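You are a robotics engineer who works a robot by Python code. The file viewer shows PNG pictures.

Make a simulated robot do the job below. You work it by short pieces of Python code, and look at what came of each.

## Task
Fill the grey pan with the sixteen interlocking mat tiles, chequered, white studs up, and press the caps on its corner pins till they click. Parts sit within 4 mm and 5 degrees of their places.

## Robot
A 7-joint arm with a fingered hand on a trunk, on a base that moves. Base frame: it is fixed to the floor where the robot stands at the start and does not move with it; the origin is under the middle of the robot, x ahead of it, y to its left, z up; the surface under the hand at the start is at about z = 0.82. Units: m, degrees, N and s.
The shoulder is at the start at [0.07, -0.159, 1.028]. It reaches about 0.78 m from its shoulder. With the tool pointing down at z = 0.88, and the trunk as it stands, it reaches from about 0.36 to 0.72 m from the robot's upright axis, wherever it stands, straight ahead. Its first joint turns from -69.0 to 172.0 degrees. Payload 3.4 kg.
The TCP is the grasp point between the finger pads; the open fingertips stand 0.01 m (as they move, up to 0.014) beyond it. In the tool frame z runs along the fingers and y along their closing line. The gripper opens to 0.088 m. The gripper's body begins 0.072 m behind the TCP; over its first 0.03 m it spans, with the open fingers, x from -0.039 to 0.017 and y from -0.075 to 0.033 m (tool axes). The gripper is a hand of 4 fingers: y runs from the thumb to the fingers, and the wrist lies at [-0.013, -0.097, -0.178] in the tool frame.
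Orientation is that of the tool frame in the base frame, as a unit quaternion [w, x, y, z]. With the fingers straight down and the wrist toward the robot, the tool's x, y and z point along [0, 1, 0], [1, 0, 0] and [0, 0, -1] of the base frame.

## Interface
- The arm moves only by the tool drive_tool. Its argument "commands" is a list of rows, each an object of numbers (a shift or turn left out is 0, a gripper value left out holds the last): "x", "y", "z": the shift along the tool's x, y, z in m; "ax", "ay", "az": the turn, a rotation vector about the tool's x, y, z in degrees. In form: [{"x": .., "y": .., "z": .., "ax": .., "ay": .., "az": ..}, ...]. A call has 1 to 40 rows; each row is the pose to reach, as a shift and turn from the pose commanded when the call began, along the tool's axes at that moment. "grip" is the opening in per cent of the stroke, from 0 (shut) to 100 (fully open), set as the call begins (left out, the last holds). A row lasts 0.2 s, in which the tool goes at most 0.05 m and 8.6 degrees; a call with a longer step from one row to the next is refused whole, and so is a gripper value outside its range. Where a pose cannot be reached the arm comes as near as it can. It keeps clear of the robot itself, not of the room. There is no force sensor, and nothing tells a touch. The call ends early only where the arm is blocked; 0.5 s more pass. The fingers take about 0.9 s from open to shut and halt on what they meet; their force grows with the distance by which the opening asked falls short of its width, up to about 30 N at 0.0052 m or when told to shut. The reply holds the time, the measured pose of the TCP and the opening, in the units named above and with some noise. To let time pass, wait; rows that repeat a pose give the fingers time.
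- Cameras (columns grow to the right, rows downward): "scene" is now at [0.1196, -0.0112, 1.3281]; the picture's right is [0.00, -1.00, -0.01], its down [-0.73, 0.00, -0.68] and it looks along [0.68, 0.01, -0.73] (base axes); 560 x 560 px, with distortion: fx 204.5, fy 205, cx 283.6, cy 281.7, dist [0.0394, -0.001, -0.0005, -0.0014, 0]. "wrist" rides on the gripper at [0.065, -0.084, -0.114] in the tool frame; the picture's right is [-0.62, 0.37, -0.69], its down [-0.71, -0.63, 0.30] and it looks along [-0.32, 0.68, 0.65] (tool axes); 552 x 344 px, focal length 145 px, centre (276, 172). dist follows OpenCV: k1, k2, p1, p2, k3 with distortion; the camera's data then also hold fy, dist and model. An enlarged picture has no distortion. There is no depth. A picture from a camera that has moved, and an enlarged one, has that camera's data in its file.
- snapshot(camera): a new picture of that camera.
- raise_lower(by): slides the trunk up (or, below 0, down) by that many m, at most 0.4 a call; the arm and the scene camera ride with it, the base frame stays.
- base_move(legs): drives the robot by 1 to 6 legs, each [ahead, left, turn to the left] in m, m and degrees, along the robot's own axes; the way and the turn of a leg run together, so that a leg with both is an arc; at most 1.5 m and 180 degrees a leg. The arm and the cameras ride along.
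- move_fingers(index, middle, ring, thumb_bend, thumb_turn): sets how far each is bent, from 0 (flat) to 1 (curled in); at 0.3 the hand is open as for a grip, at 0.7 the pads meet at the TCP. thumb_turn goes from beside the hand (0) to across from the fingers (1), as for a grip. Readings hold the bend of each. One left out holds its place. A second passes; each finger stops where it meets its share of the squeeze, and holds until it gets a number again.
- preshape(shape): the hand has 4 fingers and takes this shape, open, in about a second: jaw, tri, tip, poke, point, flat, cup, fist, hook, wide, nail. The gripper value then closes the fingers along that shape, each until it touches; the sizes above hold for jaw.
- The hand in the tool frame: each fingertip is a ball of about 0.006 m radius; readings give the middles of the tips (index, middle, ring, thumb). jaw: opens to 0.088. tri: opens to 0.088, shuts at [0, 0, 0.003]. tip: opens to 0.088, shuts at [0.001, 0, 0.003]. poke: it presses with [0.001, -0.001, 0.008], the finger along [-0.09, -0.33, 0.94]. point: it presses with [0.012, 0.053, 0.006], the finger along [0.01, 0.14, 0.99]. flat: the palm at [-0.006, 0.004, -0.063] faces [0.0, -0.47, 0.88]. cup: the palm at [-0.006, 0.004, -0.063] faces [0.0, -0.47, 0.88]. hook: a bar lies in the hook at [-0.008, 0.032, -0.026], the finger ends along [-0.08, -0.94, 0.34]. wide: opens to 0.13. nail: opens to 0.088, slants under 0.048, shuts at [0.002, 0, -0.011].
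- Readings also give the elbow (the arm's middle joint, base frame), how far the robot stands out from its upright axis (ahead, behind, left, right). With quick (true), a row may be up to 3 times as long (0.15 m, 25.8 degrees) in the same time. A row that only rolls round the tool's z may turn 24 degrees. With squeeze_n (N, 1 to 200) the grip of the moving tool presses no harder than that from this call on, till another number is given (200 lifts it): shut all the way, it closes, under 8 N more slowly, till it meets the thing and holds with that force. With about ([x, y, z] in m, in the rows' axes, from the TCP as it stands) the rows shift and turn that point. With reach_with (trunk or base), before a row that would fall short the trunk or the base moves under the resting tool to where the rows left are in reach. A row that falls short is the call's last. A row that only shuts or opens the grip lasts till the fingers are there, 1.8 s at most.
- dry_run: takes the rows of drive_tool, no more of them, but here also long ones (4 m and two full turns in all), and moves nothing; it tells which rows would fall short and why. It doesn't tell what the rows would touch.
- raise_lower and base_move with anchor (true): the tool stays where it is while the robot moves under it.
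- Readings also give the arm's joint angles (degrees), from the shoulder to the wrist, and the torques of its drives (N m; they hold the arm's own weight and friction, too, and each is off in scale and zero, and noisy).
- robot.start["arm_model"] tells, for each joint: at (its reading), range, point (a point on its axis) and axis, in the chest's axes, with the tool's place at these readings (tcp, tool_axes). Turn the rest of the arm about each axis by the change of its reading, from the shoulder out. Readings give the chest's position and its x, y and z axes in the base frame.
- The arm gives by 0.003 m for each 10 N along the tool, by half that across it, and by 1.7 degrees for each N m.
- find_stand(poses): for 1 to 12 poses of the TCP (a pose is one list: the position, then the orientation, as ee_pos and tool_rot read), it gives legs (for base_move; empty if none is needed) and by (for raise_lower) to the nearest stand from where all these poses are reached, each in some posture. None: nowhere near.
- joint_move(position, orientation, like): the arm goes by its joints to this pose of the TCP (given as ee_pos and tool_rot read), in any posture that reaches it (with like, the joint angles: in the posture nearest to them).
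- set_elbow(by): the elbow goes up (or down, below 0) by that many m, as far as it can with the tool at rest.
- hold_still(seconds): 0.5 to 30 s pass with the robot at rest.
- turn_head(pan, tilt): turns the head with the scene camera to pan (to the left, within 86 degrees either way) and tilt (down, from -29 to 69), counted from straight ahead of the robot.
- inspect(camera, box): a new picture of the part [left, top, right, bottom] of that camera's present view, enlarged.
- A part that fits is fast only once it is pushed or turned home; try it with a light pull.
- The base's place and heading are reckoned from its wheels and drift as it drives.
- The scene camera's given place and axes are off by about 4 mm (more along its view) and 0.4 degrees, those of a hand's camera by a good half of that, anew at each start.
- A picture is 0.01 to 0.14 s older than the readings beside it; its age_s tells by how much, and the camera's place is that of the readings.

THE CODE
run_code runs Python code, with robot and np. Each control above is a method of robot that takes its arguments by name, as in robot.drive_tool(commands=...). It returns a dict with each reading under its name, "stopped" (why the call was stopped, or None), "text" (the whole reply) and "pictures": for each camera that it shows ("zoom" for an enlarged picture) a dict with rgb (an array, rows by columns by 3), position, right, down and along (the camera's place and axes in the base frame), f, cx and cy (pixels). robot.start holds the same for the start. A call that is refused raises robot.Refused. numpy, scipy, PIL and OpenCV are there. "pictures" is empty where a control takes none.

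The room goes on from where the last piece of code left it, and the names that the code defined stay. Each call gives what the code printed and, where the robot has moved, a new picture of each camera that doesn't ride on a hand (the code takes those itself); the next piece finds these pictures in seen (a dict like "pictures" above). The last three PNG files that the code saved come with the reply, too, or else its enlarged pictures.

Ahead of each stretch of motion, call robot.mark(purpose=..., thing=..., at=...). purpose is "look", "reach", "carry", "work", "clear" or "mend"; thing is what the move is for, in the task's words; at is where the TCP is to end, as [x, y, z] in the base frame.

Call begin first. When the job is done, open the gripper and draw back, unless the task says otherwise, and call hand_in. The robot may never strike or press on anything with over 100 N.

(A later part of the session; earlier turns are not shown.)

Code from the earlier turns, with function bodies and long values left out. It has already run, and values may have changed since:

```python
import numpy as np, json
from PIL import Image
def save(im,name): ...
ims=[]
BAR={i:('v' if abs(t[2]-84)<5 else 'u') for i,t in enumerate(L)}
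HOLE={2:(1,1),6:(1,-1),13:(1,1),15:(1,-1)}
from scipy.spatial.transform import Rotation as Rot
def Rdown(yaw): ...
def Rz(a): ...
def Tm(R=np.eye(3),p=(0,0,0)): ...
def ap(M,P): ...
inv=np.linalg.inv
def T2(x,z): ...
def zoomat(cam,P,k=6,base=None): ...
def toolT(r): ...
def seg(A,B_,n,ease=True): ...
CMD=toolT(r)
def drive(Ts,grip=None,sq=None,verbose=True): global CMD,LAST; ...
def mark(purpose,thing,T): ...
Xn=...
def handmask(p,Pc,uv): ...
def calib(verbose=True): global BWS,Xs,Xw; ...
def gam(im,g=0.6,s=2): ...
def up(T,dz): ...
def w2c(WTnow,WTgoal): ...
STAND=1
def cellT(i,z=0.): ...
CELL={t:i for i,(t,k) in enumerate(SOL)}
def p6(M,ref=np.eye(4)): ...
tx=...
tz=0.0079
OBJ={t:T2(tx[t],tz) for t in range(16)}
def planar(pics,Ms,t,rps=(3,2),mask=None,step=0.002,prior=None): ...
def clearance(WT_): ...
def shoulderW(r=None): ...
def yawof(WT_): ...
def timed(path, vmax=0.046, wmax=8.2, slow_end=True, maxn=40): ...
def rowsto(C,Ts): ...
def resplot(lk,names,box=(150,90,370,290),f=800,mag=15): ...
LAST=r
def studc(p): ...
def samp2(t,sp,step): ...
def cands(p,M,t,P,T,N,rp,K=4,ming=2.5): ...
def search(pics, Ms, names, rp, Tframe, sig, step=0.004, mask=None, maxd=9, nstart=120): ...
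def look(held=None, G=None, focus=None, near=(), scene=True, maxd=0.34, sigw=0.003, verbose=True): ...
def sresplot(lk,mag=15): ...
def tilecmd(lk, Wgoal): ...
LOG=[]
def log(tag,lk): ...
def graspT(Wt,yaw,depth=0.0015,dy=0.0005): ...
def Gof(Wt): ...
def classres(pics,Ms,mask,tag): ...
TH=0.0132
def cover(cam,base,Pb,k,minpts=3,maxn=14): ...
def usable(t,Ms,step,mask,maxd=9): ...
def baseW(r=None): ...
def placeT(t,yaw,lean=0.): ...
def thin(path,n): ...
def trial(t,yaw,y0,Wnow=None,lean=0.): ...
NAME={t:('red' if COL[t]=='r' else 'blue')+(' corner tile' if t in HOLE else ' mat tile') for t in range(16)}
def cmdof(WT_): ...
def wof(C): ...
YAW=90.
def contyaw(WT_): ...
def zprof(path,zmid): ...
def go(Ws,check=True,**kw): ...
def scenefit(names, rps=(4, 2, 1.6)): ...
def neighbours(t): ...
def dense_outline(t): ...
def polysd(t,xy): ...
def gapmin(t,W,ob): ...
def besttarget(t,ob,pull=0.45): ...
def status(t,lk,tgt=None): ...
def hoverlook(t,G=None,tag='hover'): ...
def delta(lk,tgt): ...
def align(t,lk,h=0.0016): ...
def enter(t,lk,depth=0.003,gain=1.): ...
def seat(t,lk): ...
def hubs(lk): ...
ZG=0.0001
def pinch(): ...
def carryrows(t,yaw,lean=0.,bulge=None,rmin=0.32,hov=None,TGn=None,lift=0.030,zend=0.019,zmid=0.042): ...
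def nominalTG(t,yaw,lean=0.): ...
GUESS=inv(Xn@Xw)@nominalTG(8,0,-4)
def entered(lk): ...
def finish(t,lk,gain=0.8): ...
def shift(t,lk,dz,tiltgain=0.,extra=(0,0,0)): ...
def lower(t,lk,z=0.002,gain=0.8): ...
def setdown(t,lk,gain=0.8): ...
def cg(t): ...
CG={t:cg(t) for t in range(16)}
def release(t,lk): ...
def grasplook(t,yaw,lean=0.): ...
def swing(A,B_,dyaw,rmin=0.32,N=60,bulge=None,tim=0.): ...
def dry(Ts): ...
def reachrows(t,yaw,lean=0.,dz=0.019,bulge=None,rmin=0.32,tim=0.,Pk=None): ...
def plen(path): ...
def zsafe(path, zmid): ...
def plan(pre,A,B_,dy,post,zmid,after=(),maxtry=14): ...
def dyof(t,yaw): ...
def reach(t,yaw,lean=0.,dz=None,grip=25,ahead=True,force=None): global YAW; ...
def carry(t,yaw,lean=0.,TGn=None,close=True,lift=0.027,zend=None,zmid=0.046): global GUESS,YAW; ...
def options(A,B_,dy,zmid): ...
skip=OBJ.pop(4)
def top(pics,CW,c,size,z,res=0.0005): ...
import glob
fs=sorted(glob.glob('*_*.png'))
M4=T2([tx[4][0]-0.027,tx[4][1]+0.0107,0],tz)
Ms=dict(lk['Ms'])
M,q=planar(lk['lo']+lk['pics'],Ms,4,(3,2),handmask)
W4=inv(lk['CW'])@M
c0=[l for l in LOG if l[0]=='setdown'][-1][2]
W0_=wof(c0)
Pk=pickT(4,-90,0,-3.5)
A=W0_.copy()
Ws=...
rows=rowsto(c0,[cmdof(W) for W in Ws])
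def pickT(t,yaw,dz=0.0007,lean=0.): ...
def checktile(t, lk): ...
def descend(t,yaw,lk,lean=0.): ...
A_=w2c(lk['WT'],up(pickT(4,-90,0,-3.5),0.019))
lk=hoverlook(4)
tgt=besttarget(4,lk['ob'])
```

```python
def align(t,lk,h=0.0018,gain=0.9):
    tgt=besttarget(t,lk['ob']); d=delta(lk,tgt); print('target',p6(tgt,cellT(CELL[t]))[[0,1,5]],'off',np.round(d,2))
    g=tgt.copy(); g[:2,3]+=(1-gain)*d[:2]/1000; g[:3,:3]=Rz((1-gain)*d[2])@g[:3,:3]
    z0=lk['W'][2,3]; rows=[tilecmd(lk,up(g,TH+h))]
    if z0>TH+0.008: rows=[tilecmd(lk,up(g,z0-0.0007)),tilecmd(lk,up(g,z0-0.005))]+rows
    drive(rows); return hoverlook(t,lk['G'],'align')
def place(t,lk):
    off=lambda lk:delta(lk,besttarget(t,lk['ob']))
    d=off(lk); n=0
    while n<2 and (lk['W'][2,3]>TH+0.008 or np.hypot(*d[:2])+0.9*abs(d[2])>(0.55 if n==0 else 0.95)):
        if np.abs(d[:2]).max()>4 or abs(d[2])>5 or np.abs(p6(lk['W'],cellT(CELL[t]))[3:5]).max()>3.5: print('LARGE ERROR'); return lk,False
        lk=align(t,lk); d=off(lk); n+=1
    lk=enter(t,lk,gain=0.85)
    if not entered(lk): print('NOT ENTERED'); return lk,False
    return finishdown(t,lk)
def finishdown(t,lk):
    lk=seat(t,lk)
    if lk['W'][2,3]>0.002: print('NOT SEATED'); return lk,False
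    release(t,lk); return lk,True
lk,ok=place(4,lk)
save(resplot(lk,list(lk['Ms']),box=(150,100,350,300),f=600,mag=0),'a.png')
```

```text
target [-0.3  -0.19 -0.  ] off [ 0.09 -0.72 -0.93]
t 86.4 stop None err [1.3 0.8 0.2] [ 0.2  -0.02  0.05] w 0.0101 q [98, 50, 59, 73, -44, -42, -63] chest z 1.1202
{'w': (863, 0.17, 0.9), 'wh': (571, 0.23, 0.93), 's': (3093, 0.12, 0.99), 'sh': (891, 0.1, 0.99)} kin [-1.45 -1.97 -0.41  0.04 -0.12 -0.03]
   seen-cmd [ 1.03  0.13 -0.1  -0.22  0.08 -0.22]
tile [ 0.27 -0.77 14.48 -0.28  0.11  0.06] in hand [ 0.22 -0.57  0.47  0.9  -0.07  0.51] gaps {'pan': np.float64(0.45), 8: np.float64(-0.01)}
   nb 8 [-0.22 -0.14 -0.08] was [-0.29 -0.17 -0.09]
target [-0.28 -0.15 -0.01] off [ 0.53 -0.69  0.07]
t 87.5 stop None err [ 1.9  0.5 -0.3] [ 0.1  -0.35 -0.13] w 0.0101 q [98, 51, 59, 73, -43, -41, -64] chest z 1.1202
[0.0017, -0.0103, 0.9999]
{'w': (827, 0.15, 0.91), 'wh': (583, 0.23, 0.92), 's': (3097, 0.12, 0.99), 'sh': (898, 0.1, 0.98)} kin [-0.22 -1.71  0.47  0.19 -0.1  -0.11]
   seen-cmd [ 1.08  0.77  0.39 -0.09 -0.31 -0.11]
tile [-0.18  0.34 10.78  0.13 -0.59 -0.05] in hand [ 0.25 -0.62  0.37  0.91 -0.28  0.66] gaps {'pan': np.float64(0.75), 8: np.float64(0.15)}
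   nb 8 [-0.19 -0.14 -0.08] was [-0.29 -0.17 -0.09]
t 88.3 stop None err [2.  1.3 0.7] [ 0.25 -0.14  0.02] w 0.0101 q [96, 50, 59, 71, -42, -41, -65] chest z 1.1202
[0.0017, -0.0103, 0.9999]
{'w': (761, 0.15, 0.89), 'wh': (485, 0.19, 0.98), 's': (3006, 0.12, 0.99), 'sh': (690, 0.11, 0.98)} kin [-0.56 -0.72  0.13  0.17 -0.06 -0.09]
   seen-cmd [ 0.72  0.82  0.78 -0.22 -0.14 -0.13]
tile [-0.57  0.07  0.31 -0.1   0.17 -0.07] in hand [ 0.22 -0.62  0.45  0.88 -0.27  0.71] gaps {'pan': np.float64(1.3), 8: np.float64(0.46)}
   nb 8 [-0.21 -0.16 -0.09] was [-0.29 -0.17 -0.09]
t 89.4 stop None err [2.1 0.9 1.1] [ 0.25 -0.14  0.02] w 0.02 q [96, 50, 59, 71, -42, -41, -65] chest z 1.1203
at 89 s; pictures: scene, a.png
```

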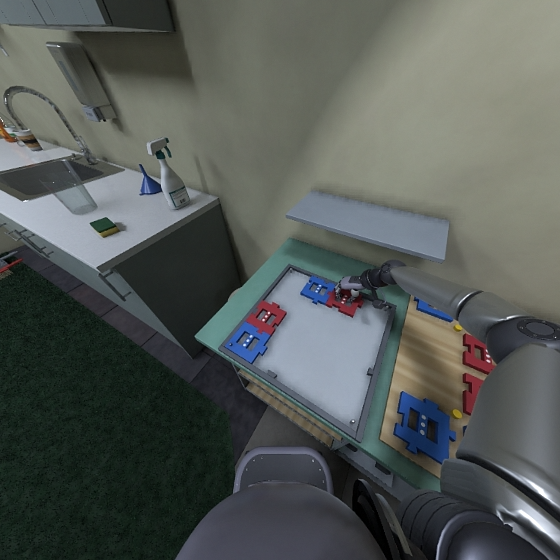

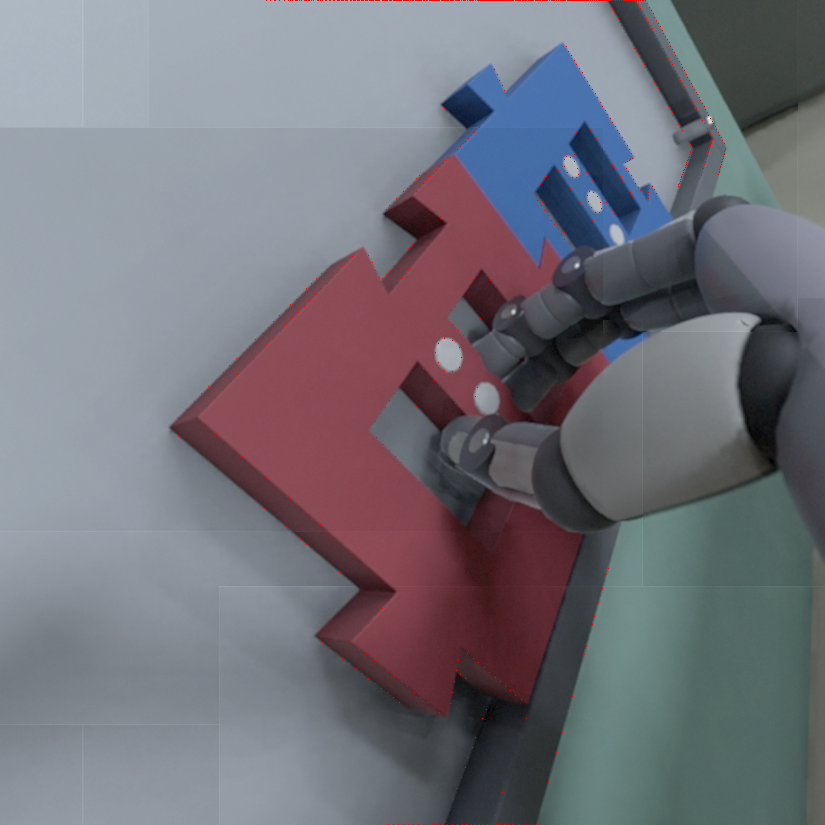

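```python
ERR=[]
def hoverlook(t,G=None,tag='hover'):
    lk=look(t,GUESS if G is None else G,near=neighbours(t),maxd=0.4); log(tag,lk); status(t,lk)
    if tag=='hover': ERR.clear()
    ERR.append(p6(lk['WT'],inv(BWS[STAND])@CMD)); return lk
def tilecmd(lk,Wgoal):
    # uses the mean error of the arm over the last few stops
    E=np.array(ERR[-3:]); w_=np.array([0.6,0.8,1.0])[-len(E):]; e=(E*w_[:,None]).sum(0)/w_.sum()
    WTg=Wgoal@inv(inv(lk['WT'])@lk['W'])
    return BWS[STAND]@Tm(Rot.from_rotvec(-np.radians(e[3:])).as_matrix()@WTg[:3,:3],WTg[:3,3]-e[:3]/1000)
def align(t,lk,h=0.002):
    tgt=besttarget(t,lk['ob']); d=delta(lk,tgt); print('target',p6(tgt,cellT(CELL[t]))[[0,1,5]],'off',np.round(d,2))
    z0=lk['W'][2,3]; rows=[tilecmd(lk,up(tgt,TH+h))]
    if z0>TH+0.008: rows=[tilecmd(lk,up(tgt,z0-0.0007)),tilecmd(lk,up(tgt,z0-0.005))]+rows
    drive(rows); return hoverlook(t,lk['G'],'align')
def enter(t,lk,depth=0.0035,gain=1.):
    g=besttarget(t,lk['ob']); d=delta(lk,g); print('target',p6(g,cellT(CELL[t]))[[0,1,5]],'off',np.round(d,2)); z0=lk['W'][2,3]
    r=drive([tilecmd(lk,up(g,max(TH+0.0014,z0-0.001))),tilecmd(lk,up(g,TH+0.0003)),tilecmd(lk,up(g,TH-depth))]); print(r['chest axes'][2]); return hoverlook(t,lk['G'],'enter')
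def seat(t,lk):
    g=besttarget(t,lk['ob'],2.0); z0=lk['W'][2,3]; zin=(inv(lk['WT'])@lk['W'])[2,3]; zf=max(0.,0.0002-zin)
    r=drive([tilecmd(lk,up(g,zf+0.45*(z0-zf))),tilecmd(lk,up(g,zf))]); print(r['chest axes'][2]); return hoverlook(t,lk['G'],'seat')
PINS=np.array([(a*0.186,b*0.186) for a in(1,-1) for b in(1,-1)])
def pinsafe(Ws,TGn,t):
    # least height of the carried tile's underside over any pin or tray part that it passes
    worst=1
    for W in Ws:
        M=W@TGn; zb=M[2,3]-TH
        for p in PINS:
            q=ap(inv(M),np.array([p[0],p[1],M[2,3]]))
            if np.abs(q[:2]).max()<0.07 and np.linalg.norm(M[:2,3]-cellT(CELL[t])[:2,3])>0.002: worst=min(worst,zb-0.012)
        if M[1,3]<-0.17: worst=min(worst,zb-0.0105)
    return worst
_plan=plan
def carry(t,yaw,lean=0.,TGn=None,close=True,lift=0.029,zend=None,zmid=0.046):
    global YAW,GUESS
    TGn=nominalTG(t,yaw,lean) if TGn is None else TGn; GUESS=inv(Xn@Xw)@TGn; dy=dyof(t,yaw)
    zend=zend or (0.0185 if t in HOLE else 0.014); hov=0.016 if t in HOLE else 0.0045
    W0_=wof(CMD); A=W0_.copy(); A[2,3]=max(A[2,3],tz+lift); pre=[] if A[2,3]-W0_[2,3]<0.004 else [up(W0_,0.4*(A[2,3]-W0_[2,3])),A]
    Pl=cellT(CELL[t])@inv(TGn); post=[up(Pl,TH+hov)] if t in HOLE else [up(Pl,TH+hov+0.3*(zend-hov)),up(Pl,TH+hov)]
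    Ws=plan(pre,A,up(Pl,TH+zend),dy,post,zmid,[Pl]); pm=pinsafe(Ws[len(pre):],TGn,t); print('over pins',round(pm,4))
    if pm<0.004: raise RuntimeError('too low over a pin')
    if close: pinch()
    mark('carry',NAME[t],cmdof(Pl)); r=drive([cmdof(W) for W in Ws]); YAW=yaw+dy; OBJ.pop(t,None); print(r['fingertips'],r['chest axes'][2]); return r
def fetch(t,yaw,lean=0.,prev=None,**kw):
    reach(t,yaw,lean,dz=0.019,**kw)
    if prev is not None:
        o,_,_=scenefit(prev); OBJ.update(o)
    lk=look(scene=False); log('hover',lk); print('hover error',p6(lk['WT'],pickT(t,yaw,0.019,lean))); checktile(t,lk); descend(t,yaw,lk,lean); return lk
for t,yaw,ln in [(13,0,0),(13,180,-4),(9,0,0),(5,90,0),(5,-90,0),(10,-90,0),(11,0,0),(12,-90,0)]: trial(t,yaw,90,lean=ln)
```

```text
13 0 clear [0.006 0.156 0.322] every row is in reach
13 180 clear [0.006 0.203 0.274] every row is in reach
9 0 clear [0.006 0.203 0.318] every row is in reach
5 90 clear [0.005 0.196 0.237] every row is in reach
5 -90 clear [0.006 0.103 0.322] every row is in reach
10 -90 clear [0.006 0.157 0.191] every row is in reach
11 0 clear [0.006 0.203 0.059] every row is in reach
12 -90 clear [0.006 0.197 0.453] would fall short: row 16, 17, 18, 19, 20 (row 16: joint 4 at its end (1 is at the shoulder); short by 0.036 m and 11.0 degrees; another posture of the arm reaches the last pose; with reach_with the robot looks for a place from which the rows are in reach)
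at 89 s; pictures: scene
```

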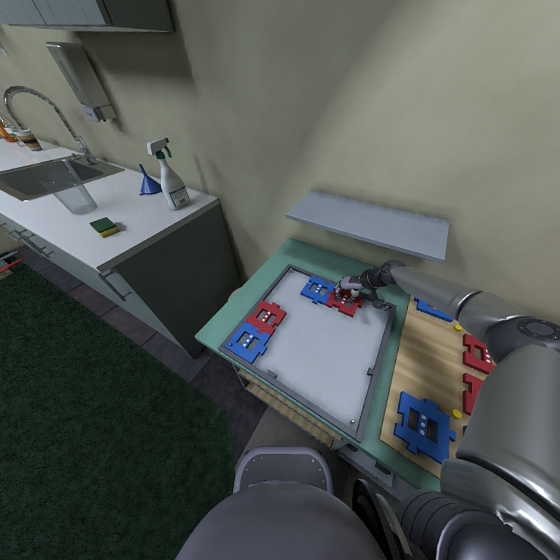

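```python
def reach(t,yaw,lean=0.,dz=0.019,grip=25,ahead=True,force=None,Pk=None,name=None):
    global YAW
    W0_=wof(CMD); y0=contyaw(W0_); Pk=pickT(t,yaw,0,lean) if Pk is None else Pk; A=W0_.copy(); A[2,3]=max(A[2,3],0.028)
    if clearance(A)[0]<0.013: A[2,3]=max(W0_[2,3],0.021)
    pre=[] if A[2,3]-W0_[2,3]<0.005 else [up(W0_,0.4*(A[2,3]-W0_[2,3])),A]
    post=[up(Pk,dz)]; after=[Pk]
    if ahead:
        Pl=cellT(CELL[t])@inv(nominalTG(t,yaw,lean)); o=options(up(Pk,0.022),up(Pl,0.021),dyof(t,yaw),0.04); after=[Pk,up(Pk,0.022)]+thin(o[0][3],14)+[Pl]
    if force is None: Ws=plan(pre,A,up(Pk,dz+0.007),yaw-y0,post,0.048,after)
    else: Ws=pre+timed(zsafe(swing(A,up(Pk,dz+0.007),yaw-y0,bulge=force[0],tim=force[1],N=40),0.048))+post
    for W in Ws[len(pre):]:
        if np.linalg.norm(PINS-W[:2,3],axis=1).min()<0.04 and W[2,3]<0.029: raise RuntimeError('fingers too low at a pin')
    mark('reach',name or NAME[t],cmdof(Pk)); r=go(Ws,grip=grip); YAW=yaw; return r
lk=fetch(13,0,0,prev=[4])
r=carry(13,0,0)
lk=hoverlook(13)
tgt=besttarget(13,lk['ob']); print('target',p6(tgt,cellT(CELL[13]))[[0,1,5]],'off',np.round(delta(lk,tgt),2))
save(resplot(lk,list(lk['Ms']),box=(100,60,380,344),f=520,mag=15),'a.png')
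if lk['spics']: save(sresplot(lk),'b.png')
```

```text
path bulge 0.03 timing 0 rows 16 clear [0.008 0.203 0.322]
t 95.6 stop None err [0.3 0.7 0. ] [ 0.24 -0.09 -0.29] w 0.0224 q [144, 32, -81, 142, 115, -63, -158] chest z 1.1202
4 (0, 2) [-0.5   0.12  0.09] (299, 0.11, 1.0)
{'w': (2077, 0.26, 0.92)} kin [-1.6  -0.41  0.83 -0.01 -0.08  0.06]
   seen-cmd [-0.62  1.58  1.07  0.02  0.11  0.24]
hover error [-0.42  0.08  1.37  0.02  0.11  0.24]
tile 13 [0.07 0.01 0.12] (393, 0.22, 0.93) 334
t 96.8 stop None err [2.2 1.3 3.7] [-0.13 -0.05  0.05] w 0.0225 q [143, 36, -78, 140, 119, -63, -161] chest z 1.1206
[0.0003, -0.0104, 0.9999]
Traceback (most recent call last):
  File "code74", line 15, in <module>
    lk=fetch(13,0,0,prev=[4])
  File "code73", line 49, in fetch
    lk=look(scene=False); log('hover',lk); print('hover error',p6(lk['WT'],pickT(t,yaw,0.019,lean))); checktile(t,lk); descend(t,yaw,lk,lean); return lk
                                                                                                                       ~~~~~~~^^^^^^^^^^^^^^^
  File "code71", line 16, in descend
    if e>0.0035: raise RuntimeError('stopped high %.4f'%e)
                 ^^^^^^^^^^^^^^^^^^^^^^^^^^^^^^^^^^^^^^^^^
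RuntimeError: stopped high 0.0037
at 97 s; pictures: scene, 954_zoom.png, 955_zoom.png, 956_zoom.png
```

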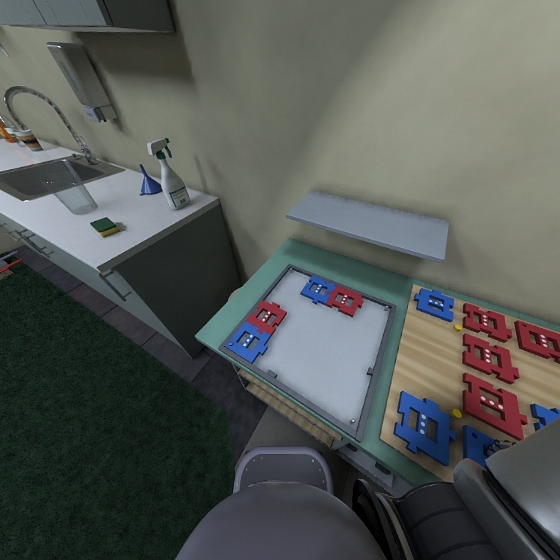

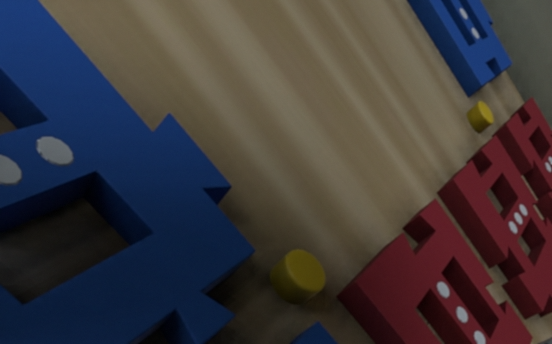

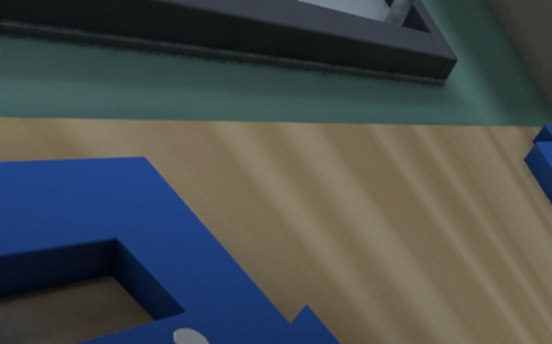

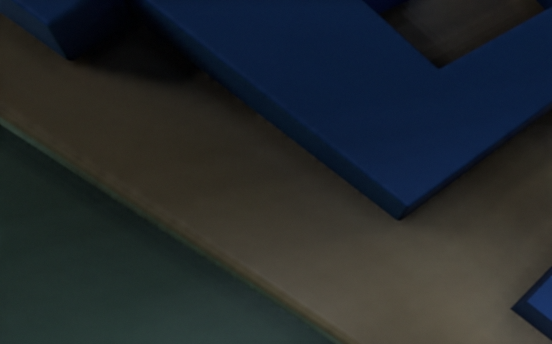

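```python
lk=look(scene=False); log('pick',lk); print(p6(lk['WT'],pickT(13,0,ZG,0))); checktile(13,lk); print(LAST['text'])
z=zoomat('wrist',CMD[:3,3],5,lk['base']); save(gam(z['rgb'],0.5),'a.png')
```

```text
{'w': (1803, 0.29, 0.92)} kin [-1.71 -0.27  1.1  -0.05  0.07 -0.03]
   seen-cmd [ 0.54  1.89  2.68  0.   -0.08 -0.06]
[ 1.2   0.3   1.61 -0.02 -0.2  -0.3 ]
tile 13 [0.11 0.03 0.09] (381, 0.19, 0.91) 309
t: 96.8
ee_pos: [0.5999, -0.3141, 0.8486]
tool_rot: [0.002, 0.745, 0.667, 0.001]
grip_width: 0.0225
shape: tri
bend: [0.6, 0.62, 0.95, 0.6, 1.0]
fingertips: [[0.0079, 0.0169, 0.0031], [-0.0072, 0.0158, 0.0024], [-0.0215, -0.0062, -0.0469], [0.0003, -0.017, 0.0024]]
joint angles: [143.0, 36.1, -77.5, 140.1, 119.4, -62.6, -161.4]
joint torques: [3.87, -3.93, -0.73, 0.12, 0.03, 0.07, -0.13]
elbow: [0.6081, -0.2109, 1.28]
joints allow a turn about the tool's z of: [20.0, -150.0]
trunk travel left (down, up): [-0.739, 0.101]
robot x, y, heading: [0.2759, 0.0253, 24.4]
stands out: [0.263, 0.259, 0.248, 0.485]
chest position: [0.2815, 0.0125, 1.1206]
chest axes: [[0.9106, 0.4132, 0.004], [-0.4133, 0.9106, 0.0096], [0.0003, -0.0104, 0.9999]]
head pan, tilt: [0.1, 47.6]
at 97 s; pictures: a.png
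```

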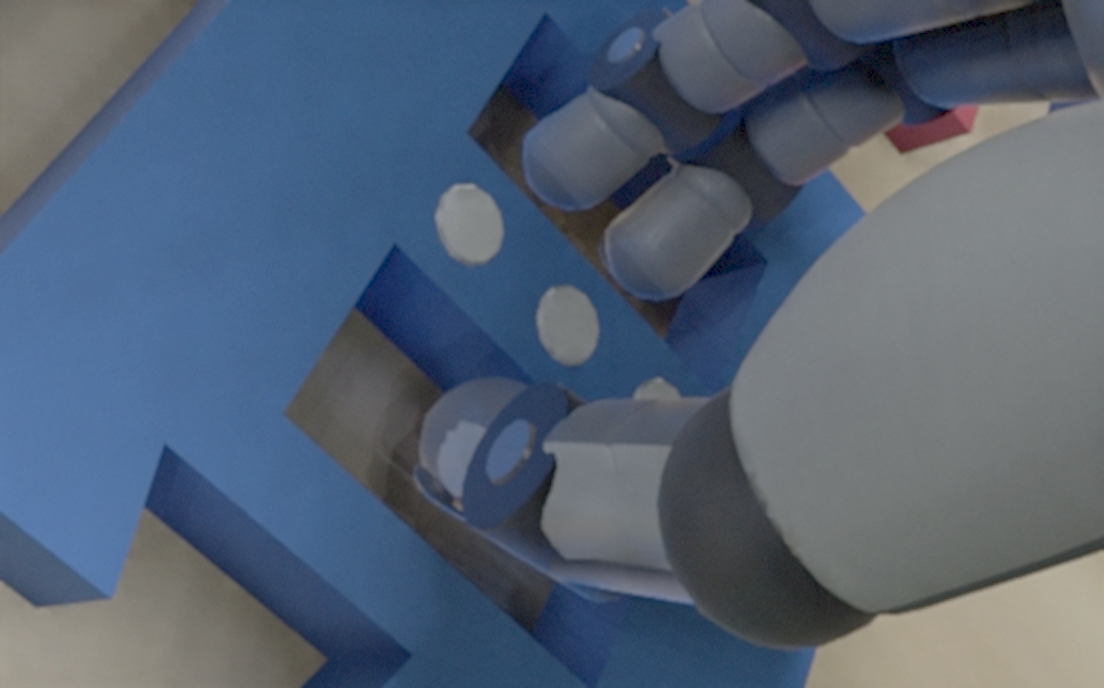

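```python
def pinchcheck(t,yaw,lean=0.):
    pinch(); TGn=nominalTG(t,yaw,lean); lk=look(t,inv(Xn@Xw)@TGn,scene=False); TG_=Xn@Xw@lk['G']; e=p6(TG_,TGn); print('in hand after pinch',e)
    if e[2]>1.0 or np.abs(e[:2]).max()>2.5: raise RuntimeError('pinch is shallow or off')
    return TG_
TG_=pinchcheck(13,0)
r=carry(13,0,0,TGn=TG_,close=False)
lk=hoverlook(13)
tgt=besttarget(13,lk['ob']); print('target',p6(tgt,cellT(CELL[13]))[[0,1,5]],'off',np.round(delta(lk,tgt),2))
save(resplot(lk,list(lk['Ms']),box=(100,60,380,344),f=520,mag=15),'a.png')
if lk['spics']: save(sresplot(lk),'b.png')
```

```text
t 97.9 stop None err [2.2 1.1 2.4] [-0.13  0.12 -0.11] w 0.01 q [143, 36, -78, 140, 119, -63, -162] chest z 1.1204
[[0.0068, 0.0102, 0.0036], [-0.0073, 0.0097, 0.0042], [-0.0214, -0.0065, -0.0484], [0.0007, -0.0141, 0.0015]] [0.0008, -0.0106, 0.9999]
{'w': (1387, 0.27, 0.93), 'wh': (302, 0.13, 0.97)} kin [-2.37 -1.16 -0.   -0.07 -0.03  0.06]
in hand after pinch [-0.13 -1.04 -0.32  0.25  0.06 -0.3 ]
path bulge 0.06 timing 0 rows 16 clear [0.024 0.156 0.322]
over pins 0.0086
t 101.5 stop None err [3.1 1.  0.8] [-0.32  0.09 -0.03] w 0.009 q [116, 6, -2, 67, 142, 71, -46] chest z 1.1213
[[0.0069, 0.0103, 0.0025], [-0.0081, 0.0105, 0.0027], [-0.021, -0.0033, -0.0549], [0.0007, -0.0141, 0.0015]] [0.0018, -0.0099, 0.9999]
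{'w': (1460, 0.25, 0.92), 'wh': (460, 0.31, 0.84), 's': (2543, 0.12, 0.98), 'sh': (969, 0.23, 0.98)} kin [-1.23 -0.07  0.25 -0.1   0.01  0.05]
   seen-cmd [ 1.71  2.79  0.91 -0.18 -0.15 -0.05]
tile [ 0.74  0.39 30.02  0.59  0.81 -0.17] in hand [-0.47  0.2   0.38  0.77 -0.96  0.11] gaps {'pan': np.float64(0.05), 4: np.float64(-0.42)}
   nb 4 [-0.68  0.15  0.1 ] was [-0.5   0.12  0.09]
target [-0.48  0.18  0.13] off [ 1.03  0.35 -0.3 ]
at 101 s; pictures: scene, a.png, b.png
```

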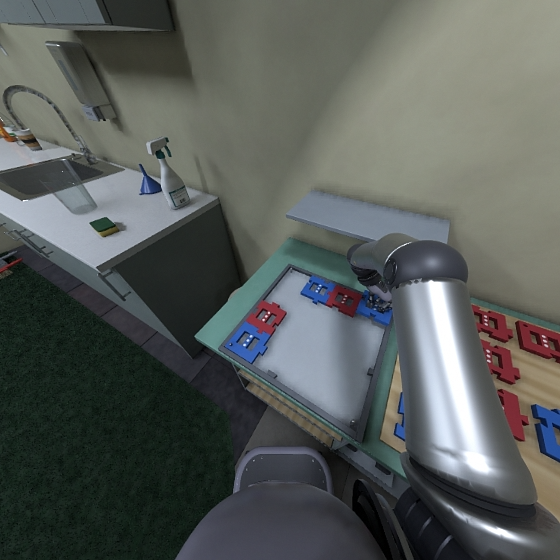

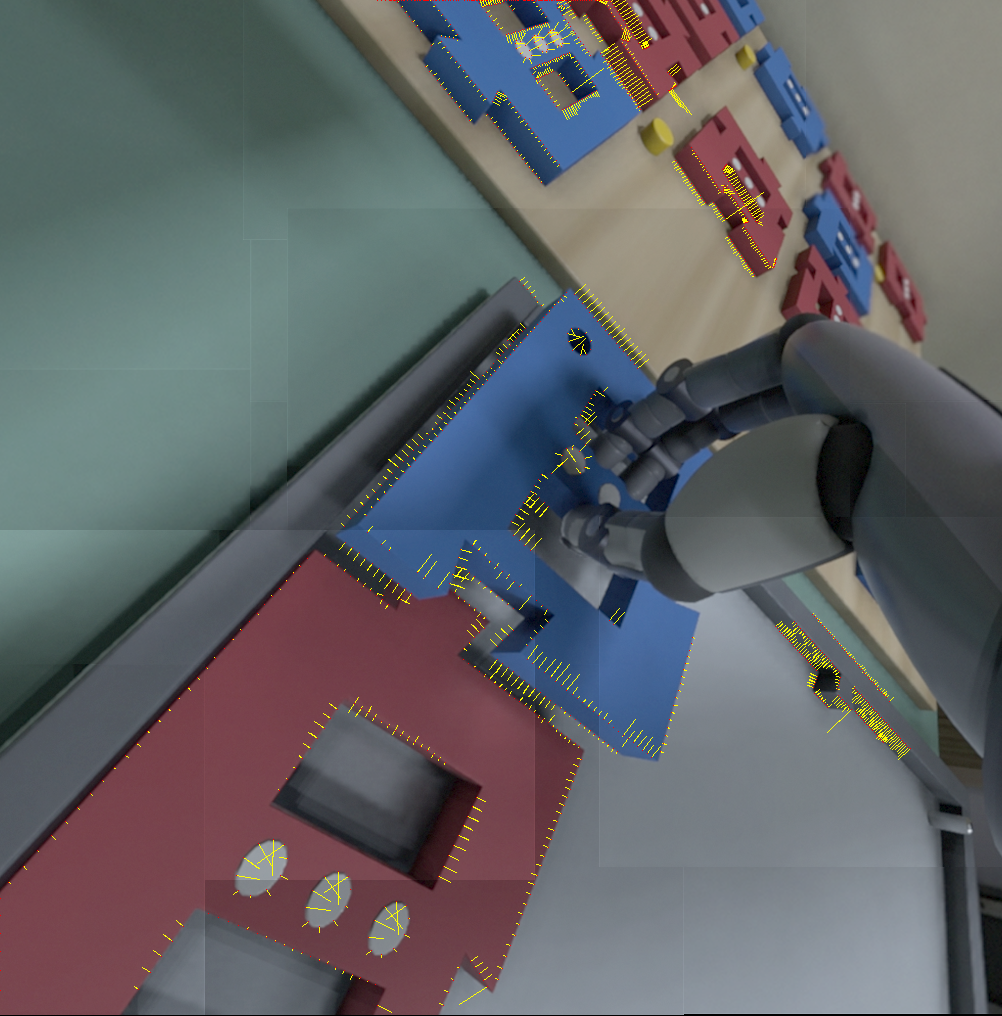

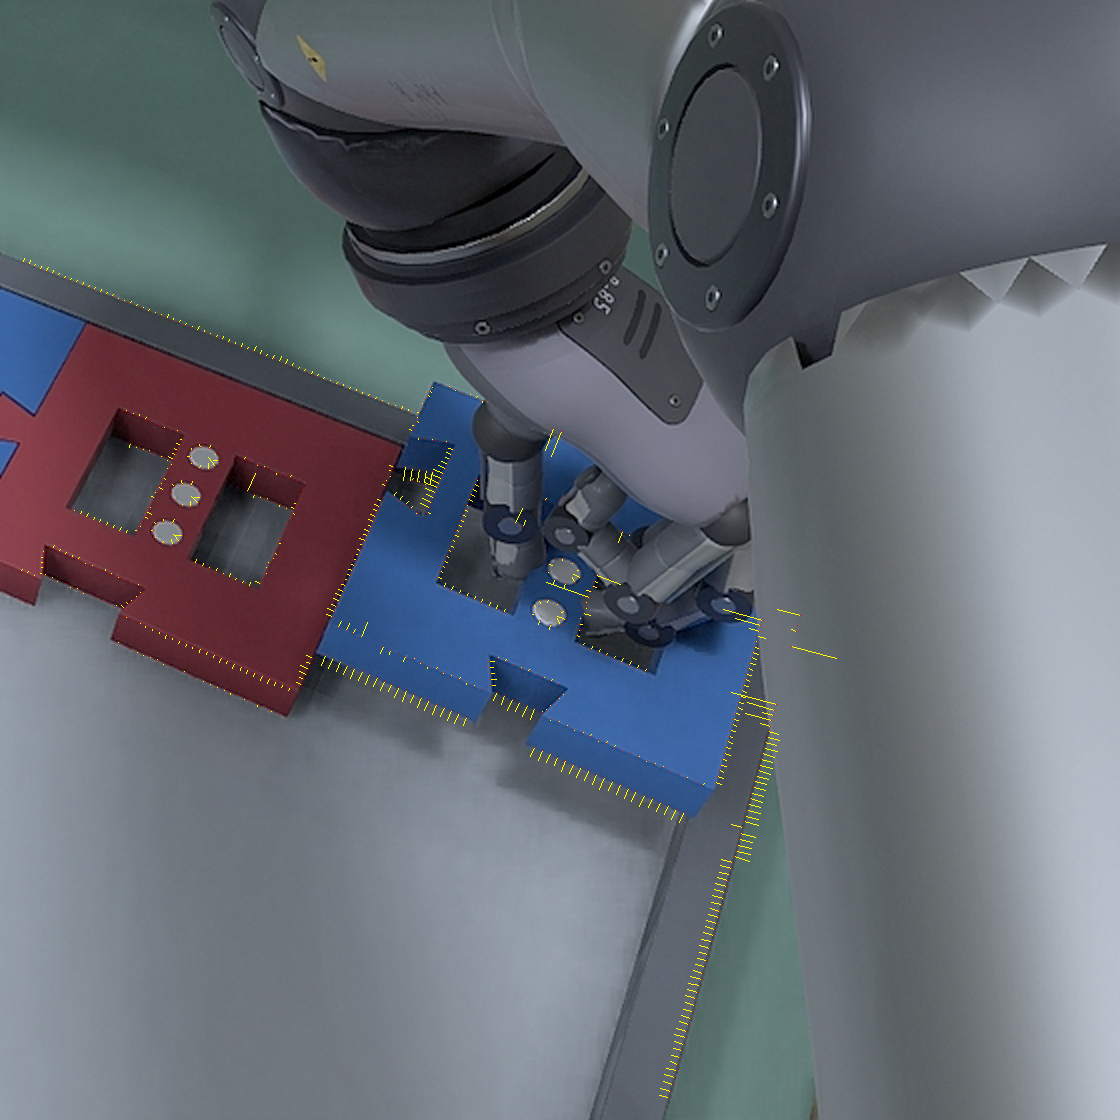

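```python
lk,ok=place(13,lk)
save(resplot(lk,list(lk['Ms']),box=(150,100,350,300),f=600,mag=0),'a.png')
```

```text
target [-0.48  0.18  0.13] off [ 1.03  0.35 -0.3 ]
t 102.6 stop None err [ 1.9  2.2 -0.9] [-0.14  0.22 -0.09] w 0.0089 q [115, 5, -2, 68, 142, 69, -43] chest z 1.1213
{'w': (1782, 0.23, 0.93), 'wh': (311, 0.31, 0.88), 's': (2796, 0.12, 0.98), 'sh': (908, 0.27, 0.98)} kin [-0.88 -0.78  0.56 -0.03  0.13  0.02]
   seen-cmd [ 0.96  2.31  0.06 -0.01 -0.18 -0.01]
tile [-1.58 -0.67 14.29  0.3   0.2   1.24] in hand [-0.82  0.57  0.45  0.91 -1.17 -0.95] gaps {'pan': np.float64(-0.91), 4: np.float64(-1.5)}
   nb 4 [-0.57  0.13  0.11] was [-0.5   0.12  0.09]
target [-0.38  0.17  0.11] off [-1.25 -0.77  1.13]
t 103.7 stop None err [ 1.3  2.  -1.1] [-0.23  0.28 -0.39] w 0.0089 q [114, 5, -2, 67, 142, 70, -43] chest z 1.1212
{'w': (1842, 0.24, 0.93), 'wh': (350, 0.34, 0.82), 's': (2769, 0.12, 0.98), 'sh': (908, 0.22, 0.95)} kin [-0.2   0.91  2.38 -0.04 -0.01  0.06]
   seen-cmd [ 0.43  2.17 -0.04 -0.12 -0.24  0.14]
tile [-1.32 -0.23 14.69  0.35 -0.48  0.59] in hand [-0.89  0.62  0.49  1.3  -0.77 -1.26] gaps {'pan': np.float64(0.08), 4: np.float64(-0.48)}
   nb 4 [-0.64  0.19  0.12] was [-0.5   0.12  0.09]
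target [-0.43  0.22  0.13] off [-0.77 -0.38  0.47]
t 104.9 stop None err [ 0.8  0.1 -0.8] [0.12 0.24 0.05] w 0.0082 q [113, 6, -2, 66, 142, 71, -43] chest z 1.1213
[0.0017, -0.0096, 1.0]
{'w': (1902, 0.22, 0.93), 'wh': (302, 0.23, 0.95), 's': (2788, 0.12, 0.98), 'sh': (893, 0.2, 0.97)} kin [ 1.12 -0.7   0.88  0.01 -0.02 -0.03]
   seen-cmd [ 0.83  1.53  0.13  0.09 -0.26 -0.04]
tile [-0.12 -0.19  9.65 -0.04 -0.63  0.68] in hand [-0.5   0.18  0.43  1.09 -0.18 -1.89] gaps {'pan': np.float64(-0.03), 4: np.float64(0.47)}
   nb 4 [-0.6   0.19  0.12] was [-0.5   0.12  0.09]
t 105.8 stop None err [0.7 2.5 0.1] [ 0.19  0.05 -0.24] w 0.0082 q [111, 8, 1, 64, 140, 72, -42] chest z 1.1214
[0.0016, -0.0099, 0.9999]
{'w': (1818, 0.23, 0.91), 'wh': (292, 0.16, 0.91), 's': (2789, 0.12, 0.98), 'sh': (419, 0.19, 0.96)} kin [ 0.25 -0.46  0.96  0.01  0.01  0.03]
   seen-cmd [ 0.56  1.87  0.16  0.19 -0.16  0.04]
tile [-0.41 -0.05  0.01  0.16  0.14  0.78] in hand [-0.51  0.26  0.53  1.05 -0.24 -2.55] gaps {'pan': np.float64(0.07), 4: np.float64(0.21)}
   nb 4 [-0.66  0.09  0.12] was [-0.5   0.12  0.09]
t 107.2 stop None err [ 0.5  3.4 -0.1] [ 0.19  0.05 -0.24] w 0.0214 q [111, 8, 1, 64, 140, 72, -42] chest z 1.1214
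at 107 s; pictures: scene, a.png
```

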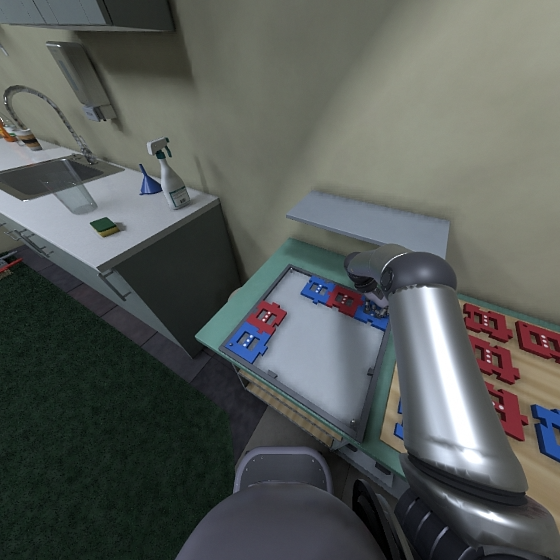

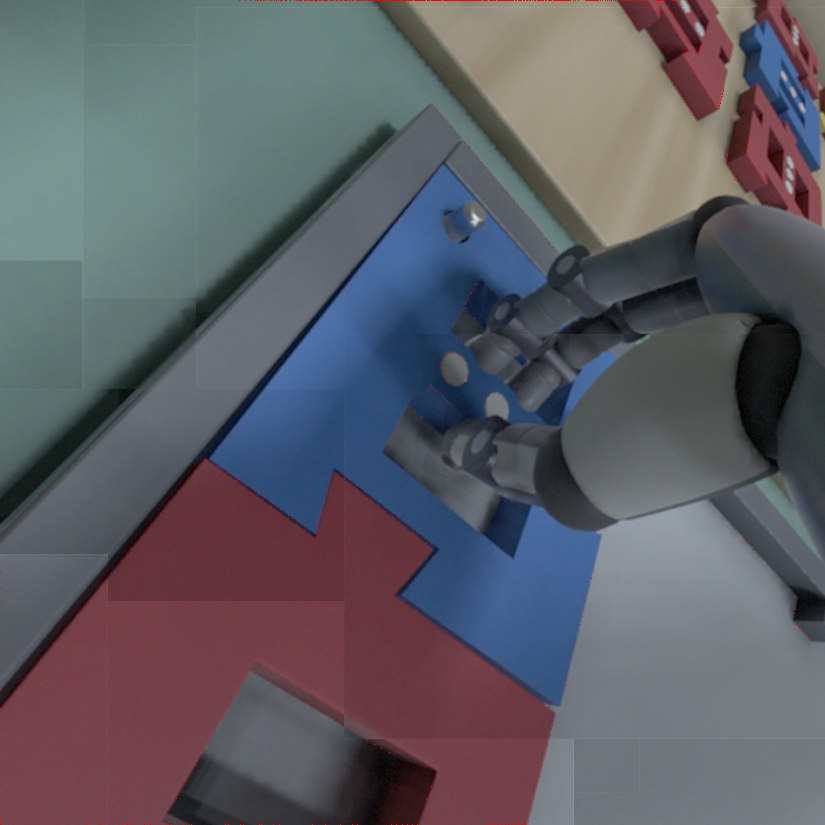

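```python
def descend(t,yaw,lk,lean=0.):
    Pk=pickT(t,yaw,ZG,lean); Pk[:3,3]-=Pk[:3,1]*0.0006; h=lk['WT'][2,3]-Pk[2,3]; lat=np.linalg.norm(lk['WT'][:2,3]-Pk[:2,3])
    hs=([h-0.002] if lat>0.003 else [])+[x for x in (0.015,0.006) if x<h-0.003]+[0]
    r=drive([w2c(lk['WT'],up(Pk,x)) for x in hs]); print(r['chest axes'][2])
    e=(wof(toolT(r))[2,3]-wof(CMD)[2,3])
    if e>0.005: raise RuntimeError('stopped high %.4f'%e)
    return r
def move(t,yaw,lean=0.,prev=None,zend=None,**kw):
    global lk
    lk=fetch(t,yaw,lean,prev=prev,grip=24,**kw); TG_=pinchcheck(t,yaw,lean)
    carry(t,yaw,lean,TGn=TG_,close=False,zend=zend)
    lk=hoverlook(t); tgt=besttarget(t,lk['ob']); print('target',p6(tgt,cellT(CELL[t]))[[0,1,5]],'off',np.round(delta(lk,tgt),2),{k:round(v*1000,2) for k,v in gapmin(t,tgt,lk['ob']).items() if v<0.003})
    save(resplot(lk,list(lk['Ms']),box=(100,60,380,344),f=480,mag=15),'a.png'); return lk
lk=move(9,0,0,prev=[13,4])
```

```text
path bulge 0 timing 0 rows 16 clear [0.021 0.153 0.318]
t 111.8 stop None err [2.4 1.3 1. ] [-0.09 -0.08 -0.2 ] w 0.0208 q [165, 38, -65, 122, -62, 26, 25] chest z 1.1223
13 (0, 3) [-0.47 -0.07  0.64] (241, 0.15, 1.0)
4 (0, 2) [-0.49  0.17  0.07] (235, 0.1, 1.0)
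{'w': (2161, 0.21, 0.96)} kin [-1.87 -1.05  0.94  0.04 -0.09 -0.06]
   seen-cmd [ 0.56  1.88  0.16  0.02 -0.05  0.05]
hover error [ 0.76  0.38  0.46  0.02 -0.05  0.05]
tile 9 [ 0.   -0.01 -0.01] (566, 0.09, 1.0) 328
t 112.8 stop None err [2.9 1.6 2.2] [-0.3  -0.05 -0.25] w 0.0208 q [156, 38, -63, 121, -59, 32, 26] chest z 1.1221
[0.0006, -0.0105, 0.9999]
t 113.8 stop None err [ 1.7  0.8 -0.8] [-0.21  0.03 -0.25] w 0.0116 q [156, 39, -63, 121, -59, 32, 26] chest z 1.122
[[0.0067, 0.0108, 0.0028], [-0.0079, 0.0107, 0.003], [-0.0207, -0.0064, -0.0489], [0.0001, -0.0129, 0.0024]] [0.001, -0.0107, 0.9999]
{'w': (1385, 0.26, 0.9), 'wh': (438, 0.09, 0.99)} kin [-2.39  0.36  0.98  0.01 -0.11 -0.04]
in hand after pinch [-0.28  0.47 -0.07  0.08  0.02  0.08]
path bulge 0 timing 0 rows 17 clear [0.097 0.293 0.318]
over pins 0.015
t 118.6 stop None err [ 1.8  0.4 -0.4] [-0.06 -0.32  0.  ] w 0.0102 q [132, 13, -25, 106, -109, 50, 35] chest z 1.1205
[[0.0067, 0.0108, 0.0028], [-0.0075, 0.011, 0.0027], [-0.0211, -0.0037, -0.0548], [0.0001, -0.0129, 0.0024]] [0.0015, -0.0103, 0.9999]
{'w': (1468, 0.22, 0.91), 'wh': (343, 0.22, 0.8), 's': (2397, 0.11, 0.97), 'sh': (696, 0.11, 0.98)} kin [-0.62 -2.09  0.89  0.14 -0.02 -0.01]
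   seen-cmd [ 0.57  0.35 -0.62  0.04 -0.27 -0.12]
tile [-0.18 -0.28 16.9  -0.48 -1.32 -0.18] in hand [ 0.25  0.16  0.46  0.52 -1.06  0.06] gaps {'pan': np.float64(0.2), 4: np.float64(1.33), 13: np.float64(-0.65)}
   nb 4 [-0.63  0.14  0.07] was [-0.49  0.17  0.07]
   nb 13 [-0.46 -0.19  0.78] was [-0.47 -0.07  0.64]
target [-0.49 -0.31  0.07] off [ 0.62 -0.08 -0.24] {'pan': np.float64(0.38), 4: np.float64(1.24), 13: np.float64(0.12)}
at 119 s; pictures: scene, a.png
```

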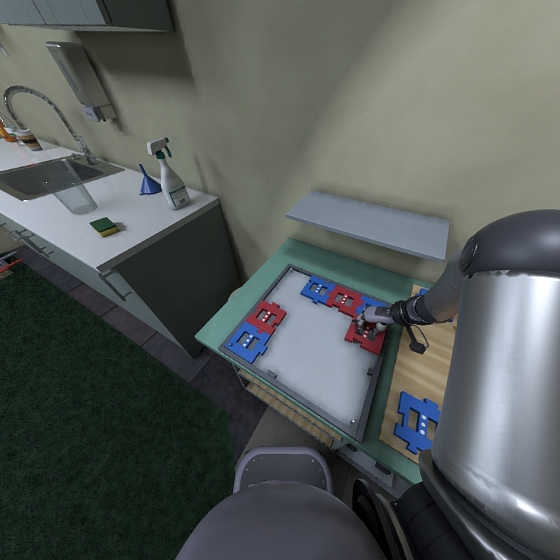

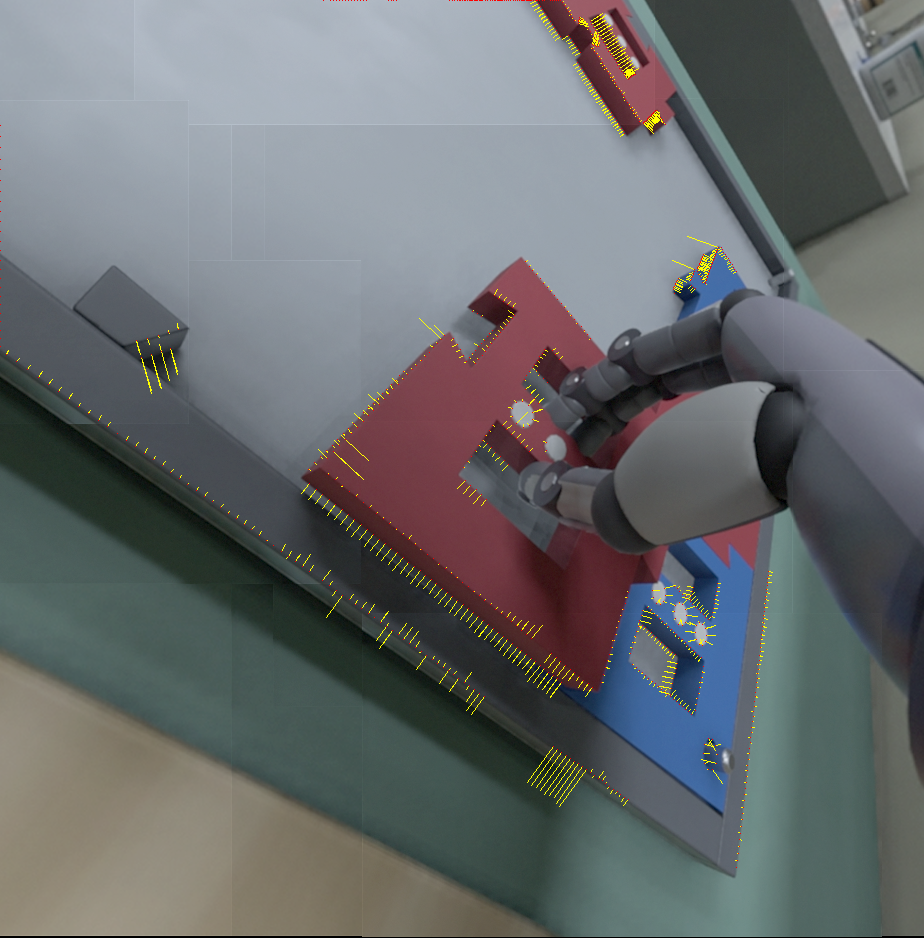

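```python
_bt=besttarget
def besttarget(t,ob,pull=0.12): return _bt(t,ob,pull)
tgt=besttarget(9,lk['ob']); print(p6(tgt,cellT(CELL[9])),gapmin(9,tgt,lk['ob']))
lk,ok=place(9,lk)
save(resplot(lk,list(lk['Ms']),box=(150,100,370,320),f=600,mag=0),'a.png')
```

```text
[-0.66 -0.43  0.    0.    0.   -0.  ] {'pan': np.float64(0.000321746826171875), 4: np.float64(0.001442673012612804), 13: np.float64(0.0002302388769895589)}
target [-0.66 -0.43 -0.  ] off [ 0.79  0.04 -0.17]
t 119.2 stop None err [2.1 1.1 0.4] [ 0.03 -0.25  0.17] w 0.0102 q [131, 13, -25, 105, -110, 52, 36] chest z 1.1205
{'w': (1854, 0.22, 0.91), 'wh': (340, 0.22, 0.91), 's': (2386, 0.11, 0.98), 'sh': (712, 0.11, 0.98)} kin [-1.37 -1.49  1.82  0.09 -0.13 -0.01]
   seen-cmd [ 0.41  1.27 -0.06 -0.06 -0.23 -0.28]
tile [-0.83  0.43 15.86 -0.16  0.02 -0.17] in hand [ 0.27  0.1   0.37  0.57 -1.08  0.07] gaps {'pan': np.float64(1.0), 4: np.float64(0.98), 13: np.float64(-0.45)}
   nb 4 [-0.62  0.13  0.07] was [-0.49  0.17  0.07]
   nb 13 [-0.45 -0.21  0.75] was [-0.47 -0.07  0.64]
target [-0.63 -0.42 -0.  ] off [-0.2   0.81 -0.17]
t 119.9 stop None err [1.9 1.3 0.6] [ 0.04 -0.13 -0.18] w 0.0102 q [131, 13, -25, 104, -110, 52, 36] chest z 1.1205
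{'w': (1438, 0.25, 0.9), 'wh': (327, 0.2, 0.91), 's': (2397, 0.11, 0.98), 'sh': (707, 0.12, 0.98)} kin [-2.41 -2.27  0.08  0.09 -0.06 -0.04]
   seen-cmd [ 0.2   1.5   0.18 -0.1  -0.2   0.1 ]
tile [-0.89  0.23 15.66 -0.09  0.05  0.32] in hand [ 0.25  0.12  0.4   0.58 -1.08  0.05] gaps {'pan': np.float64(0.69), 4: np.float64(1.36), 13: np.float64(-0.73)}
   nb 4 [-0.62  0.18  0.07] was [-0.49  0.17  0.07]
   nb 13 [-0.45 -0.19  0.77] was [-0.47 -0.07  0.64]
target [-0.64 -0.42  0.  ] off [-0.26  0.64  0.31]
t 120.9 stop None err [ 1.7  2.6 -0. ] [ 0.19 -0.23 -0.43] w 0.0104 q [130, 13, -25, 104, -110, 52, 36] chest z 1.1205
[0.0014, -0.0103, 0.9999]
{'w': (1313, 0.25, 0.9), 'wh': (196, 0.14, 0.96), 's': (2433, 0.11, 0.98), 'sh': (709, 0.14, 0.98)} kin [ 0.01 -1.77  0.73  0.19 -0.12 -0.07]
   seen-cmd [ 0.51  1.58  0.48 -0.11 -0.23  0.31]
tile [-0.8  -0.03 10.22  0.27 -3.79  0.22] in hand [ 0.56  0.1   0.46  0.26 -4.88  0.2 ] gaps {'pan': np.float64(0.59), 4: np.float64(0.61), 13: np.float64(-0.27)}
   nb 4 [-0.61  0.14  0.08] was [-0.49  0.17  0.07]
   nb 13 [-0.43 -0.18  0.77] was [-0.47 -0.07  0.64]
NOT ENTERED
at 121 s; pictures: scene, a.png
```

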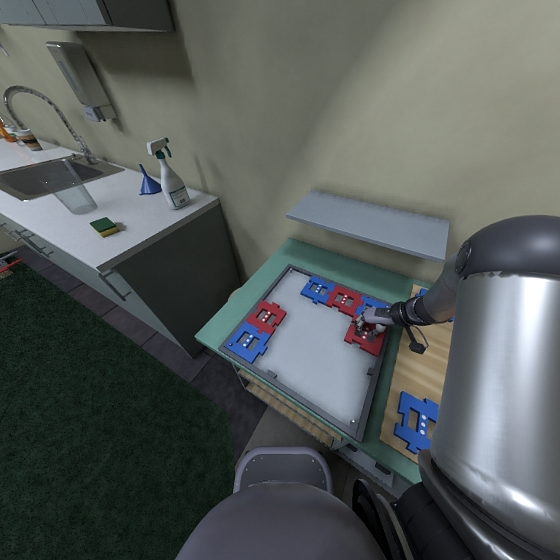

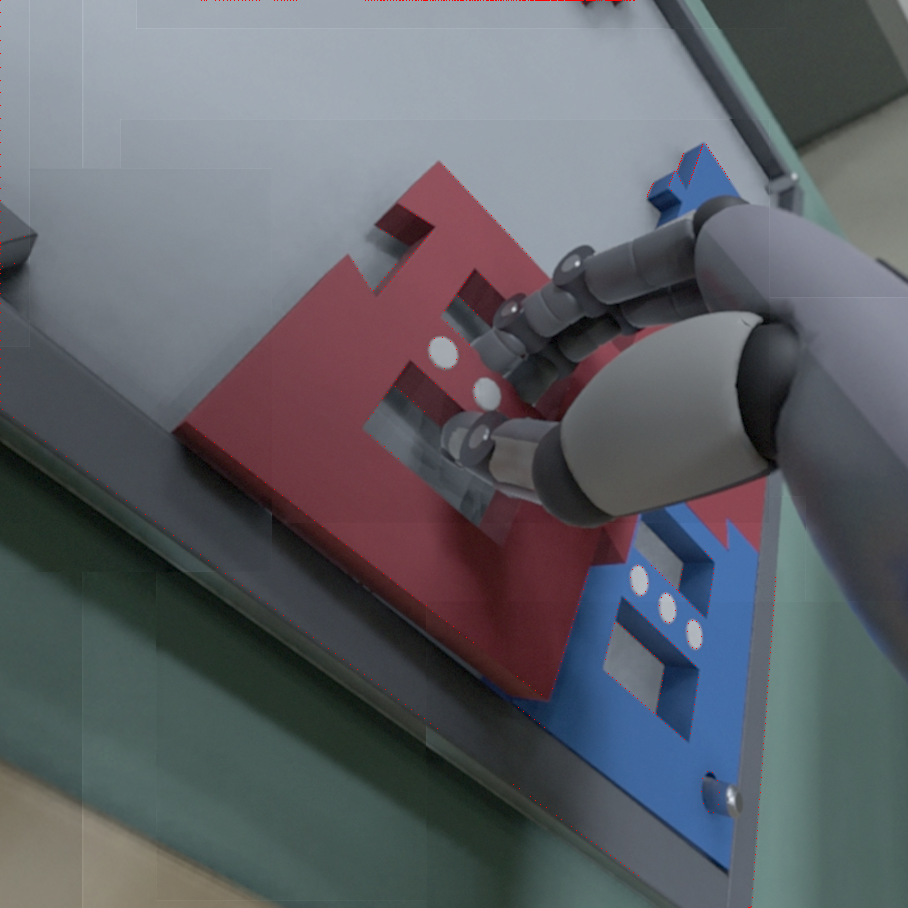

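```python
def nudge(t,lk,du,dv,dz,dyaw=0.,drx=0.,dry_=0.):
    g=lk['W'].copy(); g[:3,:3]=Rot.from_rotvec(np.radians([drx,dry_,dyaw])).as_matrix()@g[:3,:3]; g[:3,3]+=np.array([du,dv,dz])/1000
    r=drive([CMD@inv(lk['WT'])@g@inv(inv(lk['WT'])@lk['W'])]); print(r['chest axes'][2]); return hoverlook(t,lk['G'],'nudge')
lk=nudge(9,lk,-0.2,-0.7,0.8,-0.2); print(entered(lk))
```

```text
t 121.4 stop None err [ 1.2  2.4 -0.2] [ 0.2  -0.   -0.17] w 0.0105 q [130, 13, -25, 104, -110, 52, 36] chest z 1.1205
[0.0015, -0.0101, 0.9999]
{'w': (1687, 0.23, 0.9), 'wh': (177, 0.15, 0.98), 's': (2423, 0.11, 0.98), 'sh': (700, 0.14, 0.99)} kin [-0.97 -2.9   1.37  0.1  -0.05 -0.  ]
   seen-cmd [ 0.48  1.4  -0.34 -0.22  0.07  0.06]
tile [-0.85 -0.85 10.21  0.23 -3.    0.03] in hand [ 0.37  0.14  0.46  0.18 -4.38 -0.05] gaps {'pan': np.float64(-0.07), 4: np.float64(1.58), 13: np.float64(-0.18)}
   nb 4 [-0.63  0.14  0.07] was [-0.49  0.17  0.07]
   nb 13 [-0.45 -0.17  0.77] was [-0.47 -0.07  0.64]
False
at 121 s; pictures: scene, 1243_zoom.png, 1244_zoom.png, 1245_zoom.png
```

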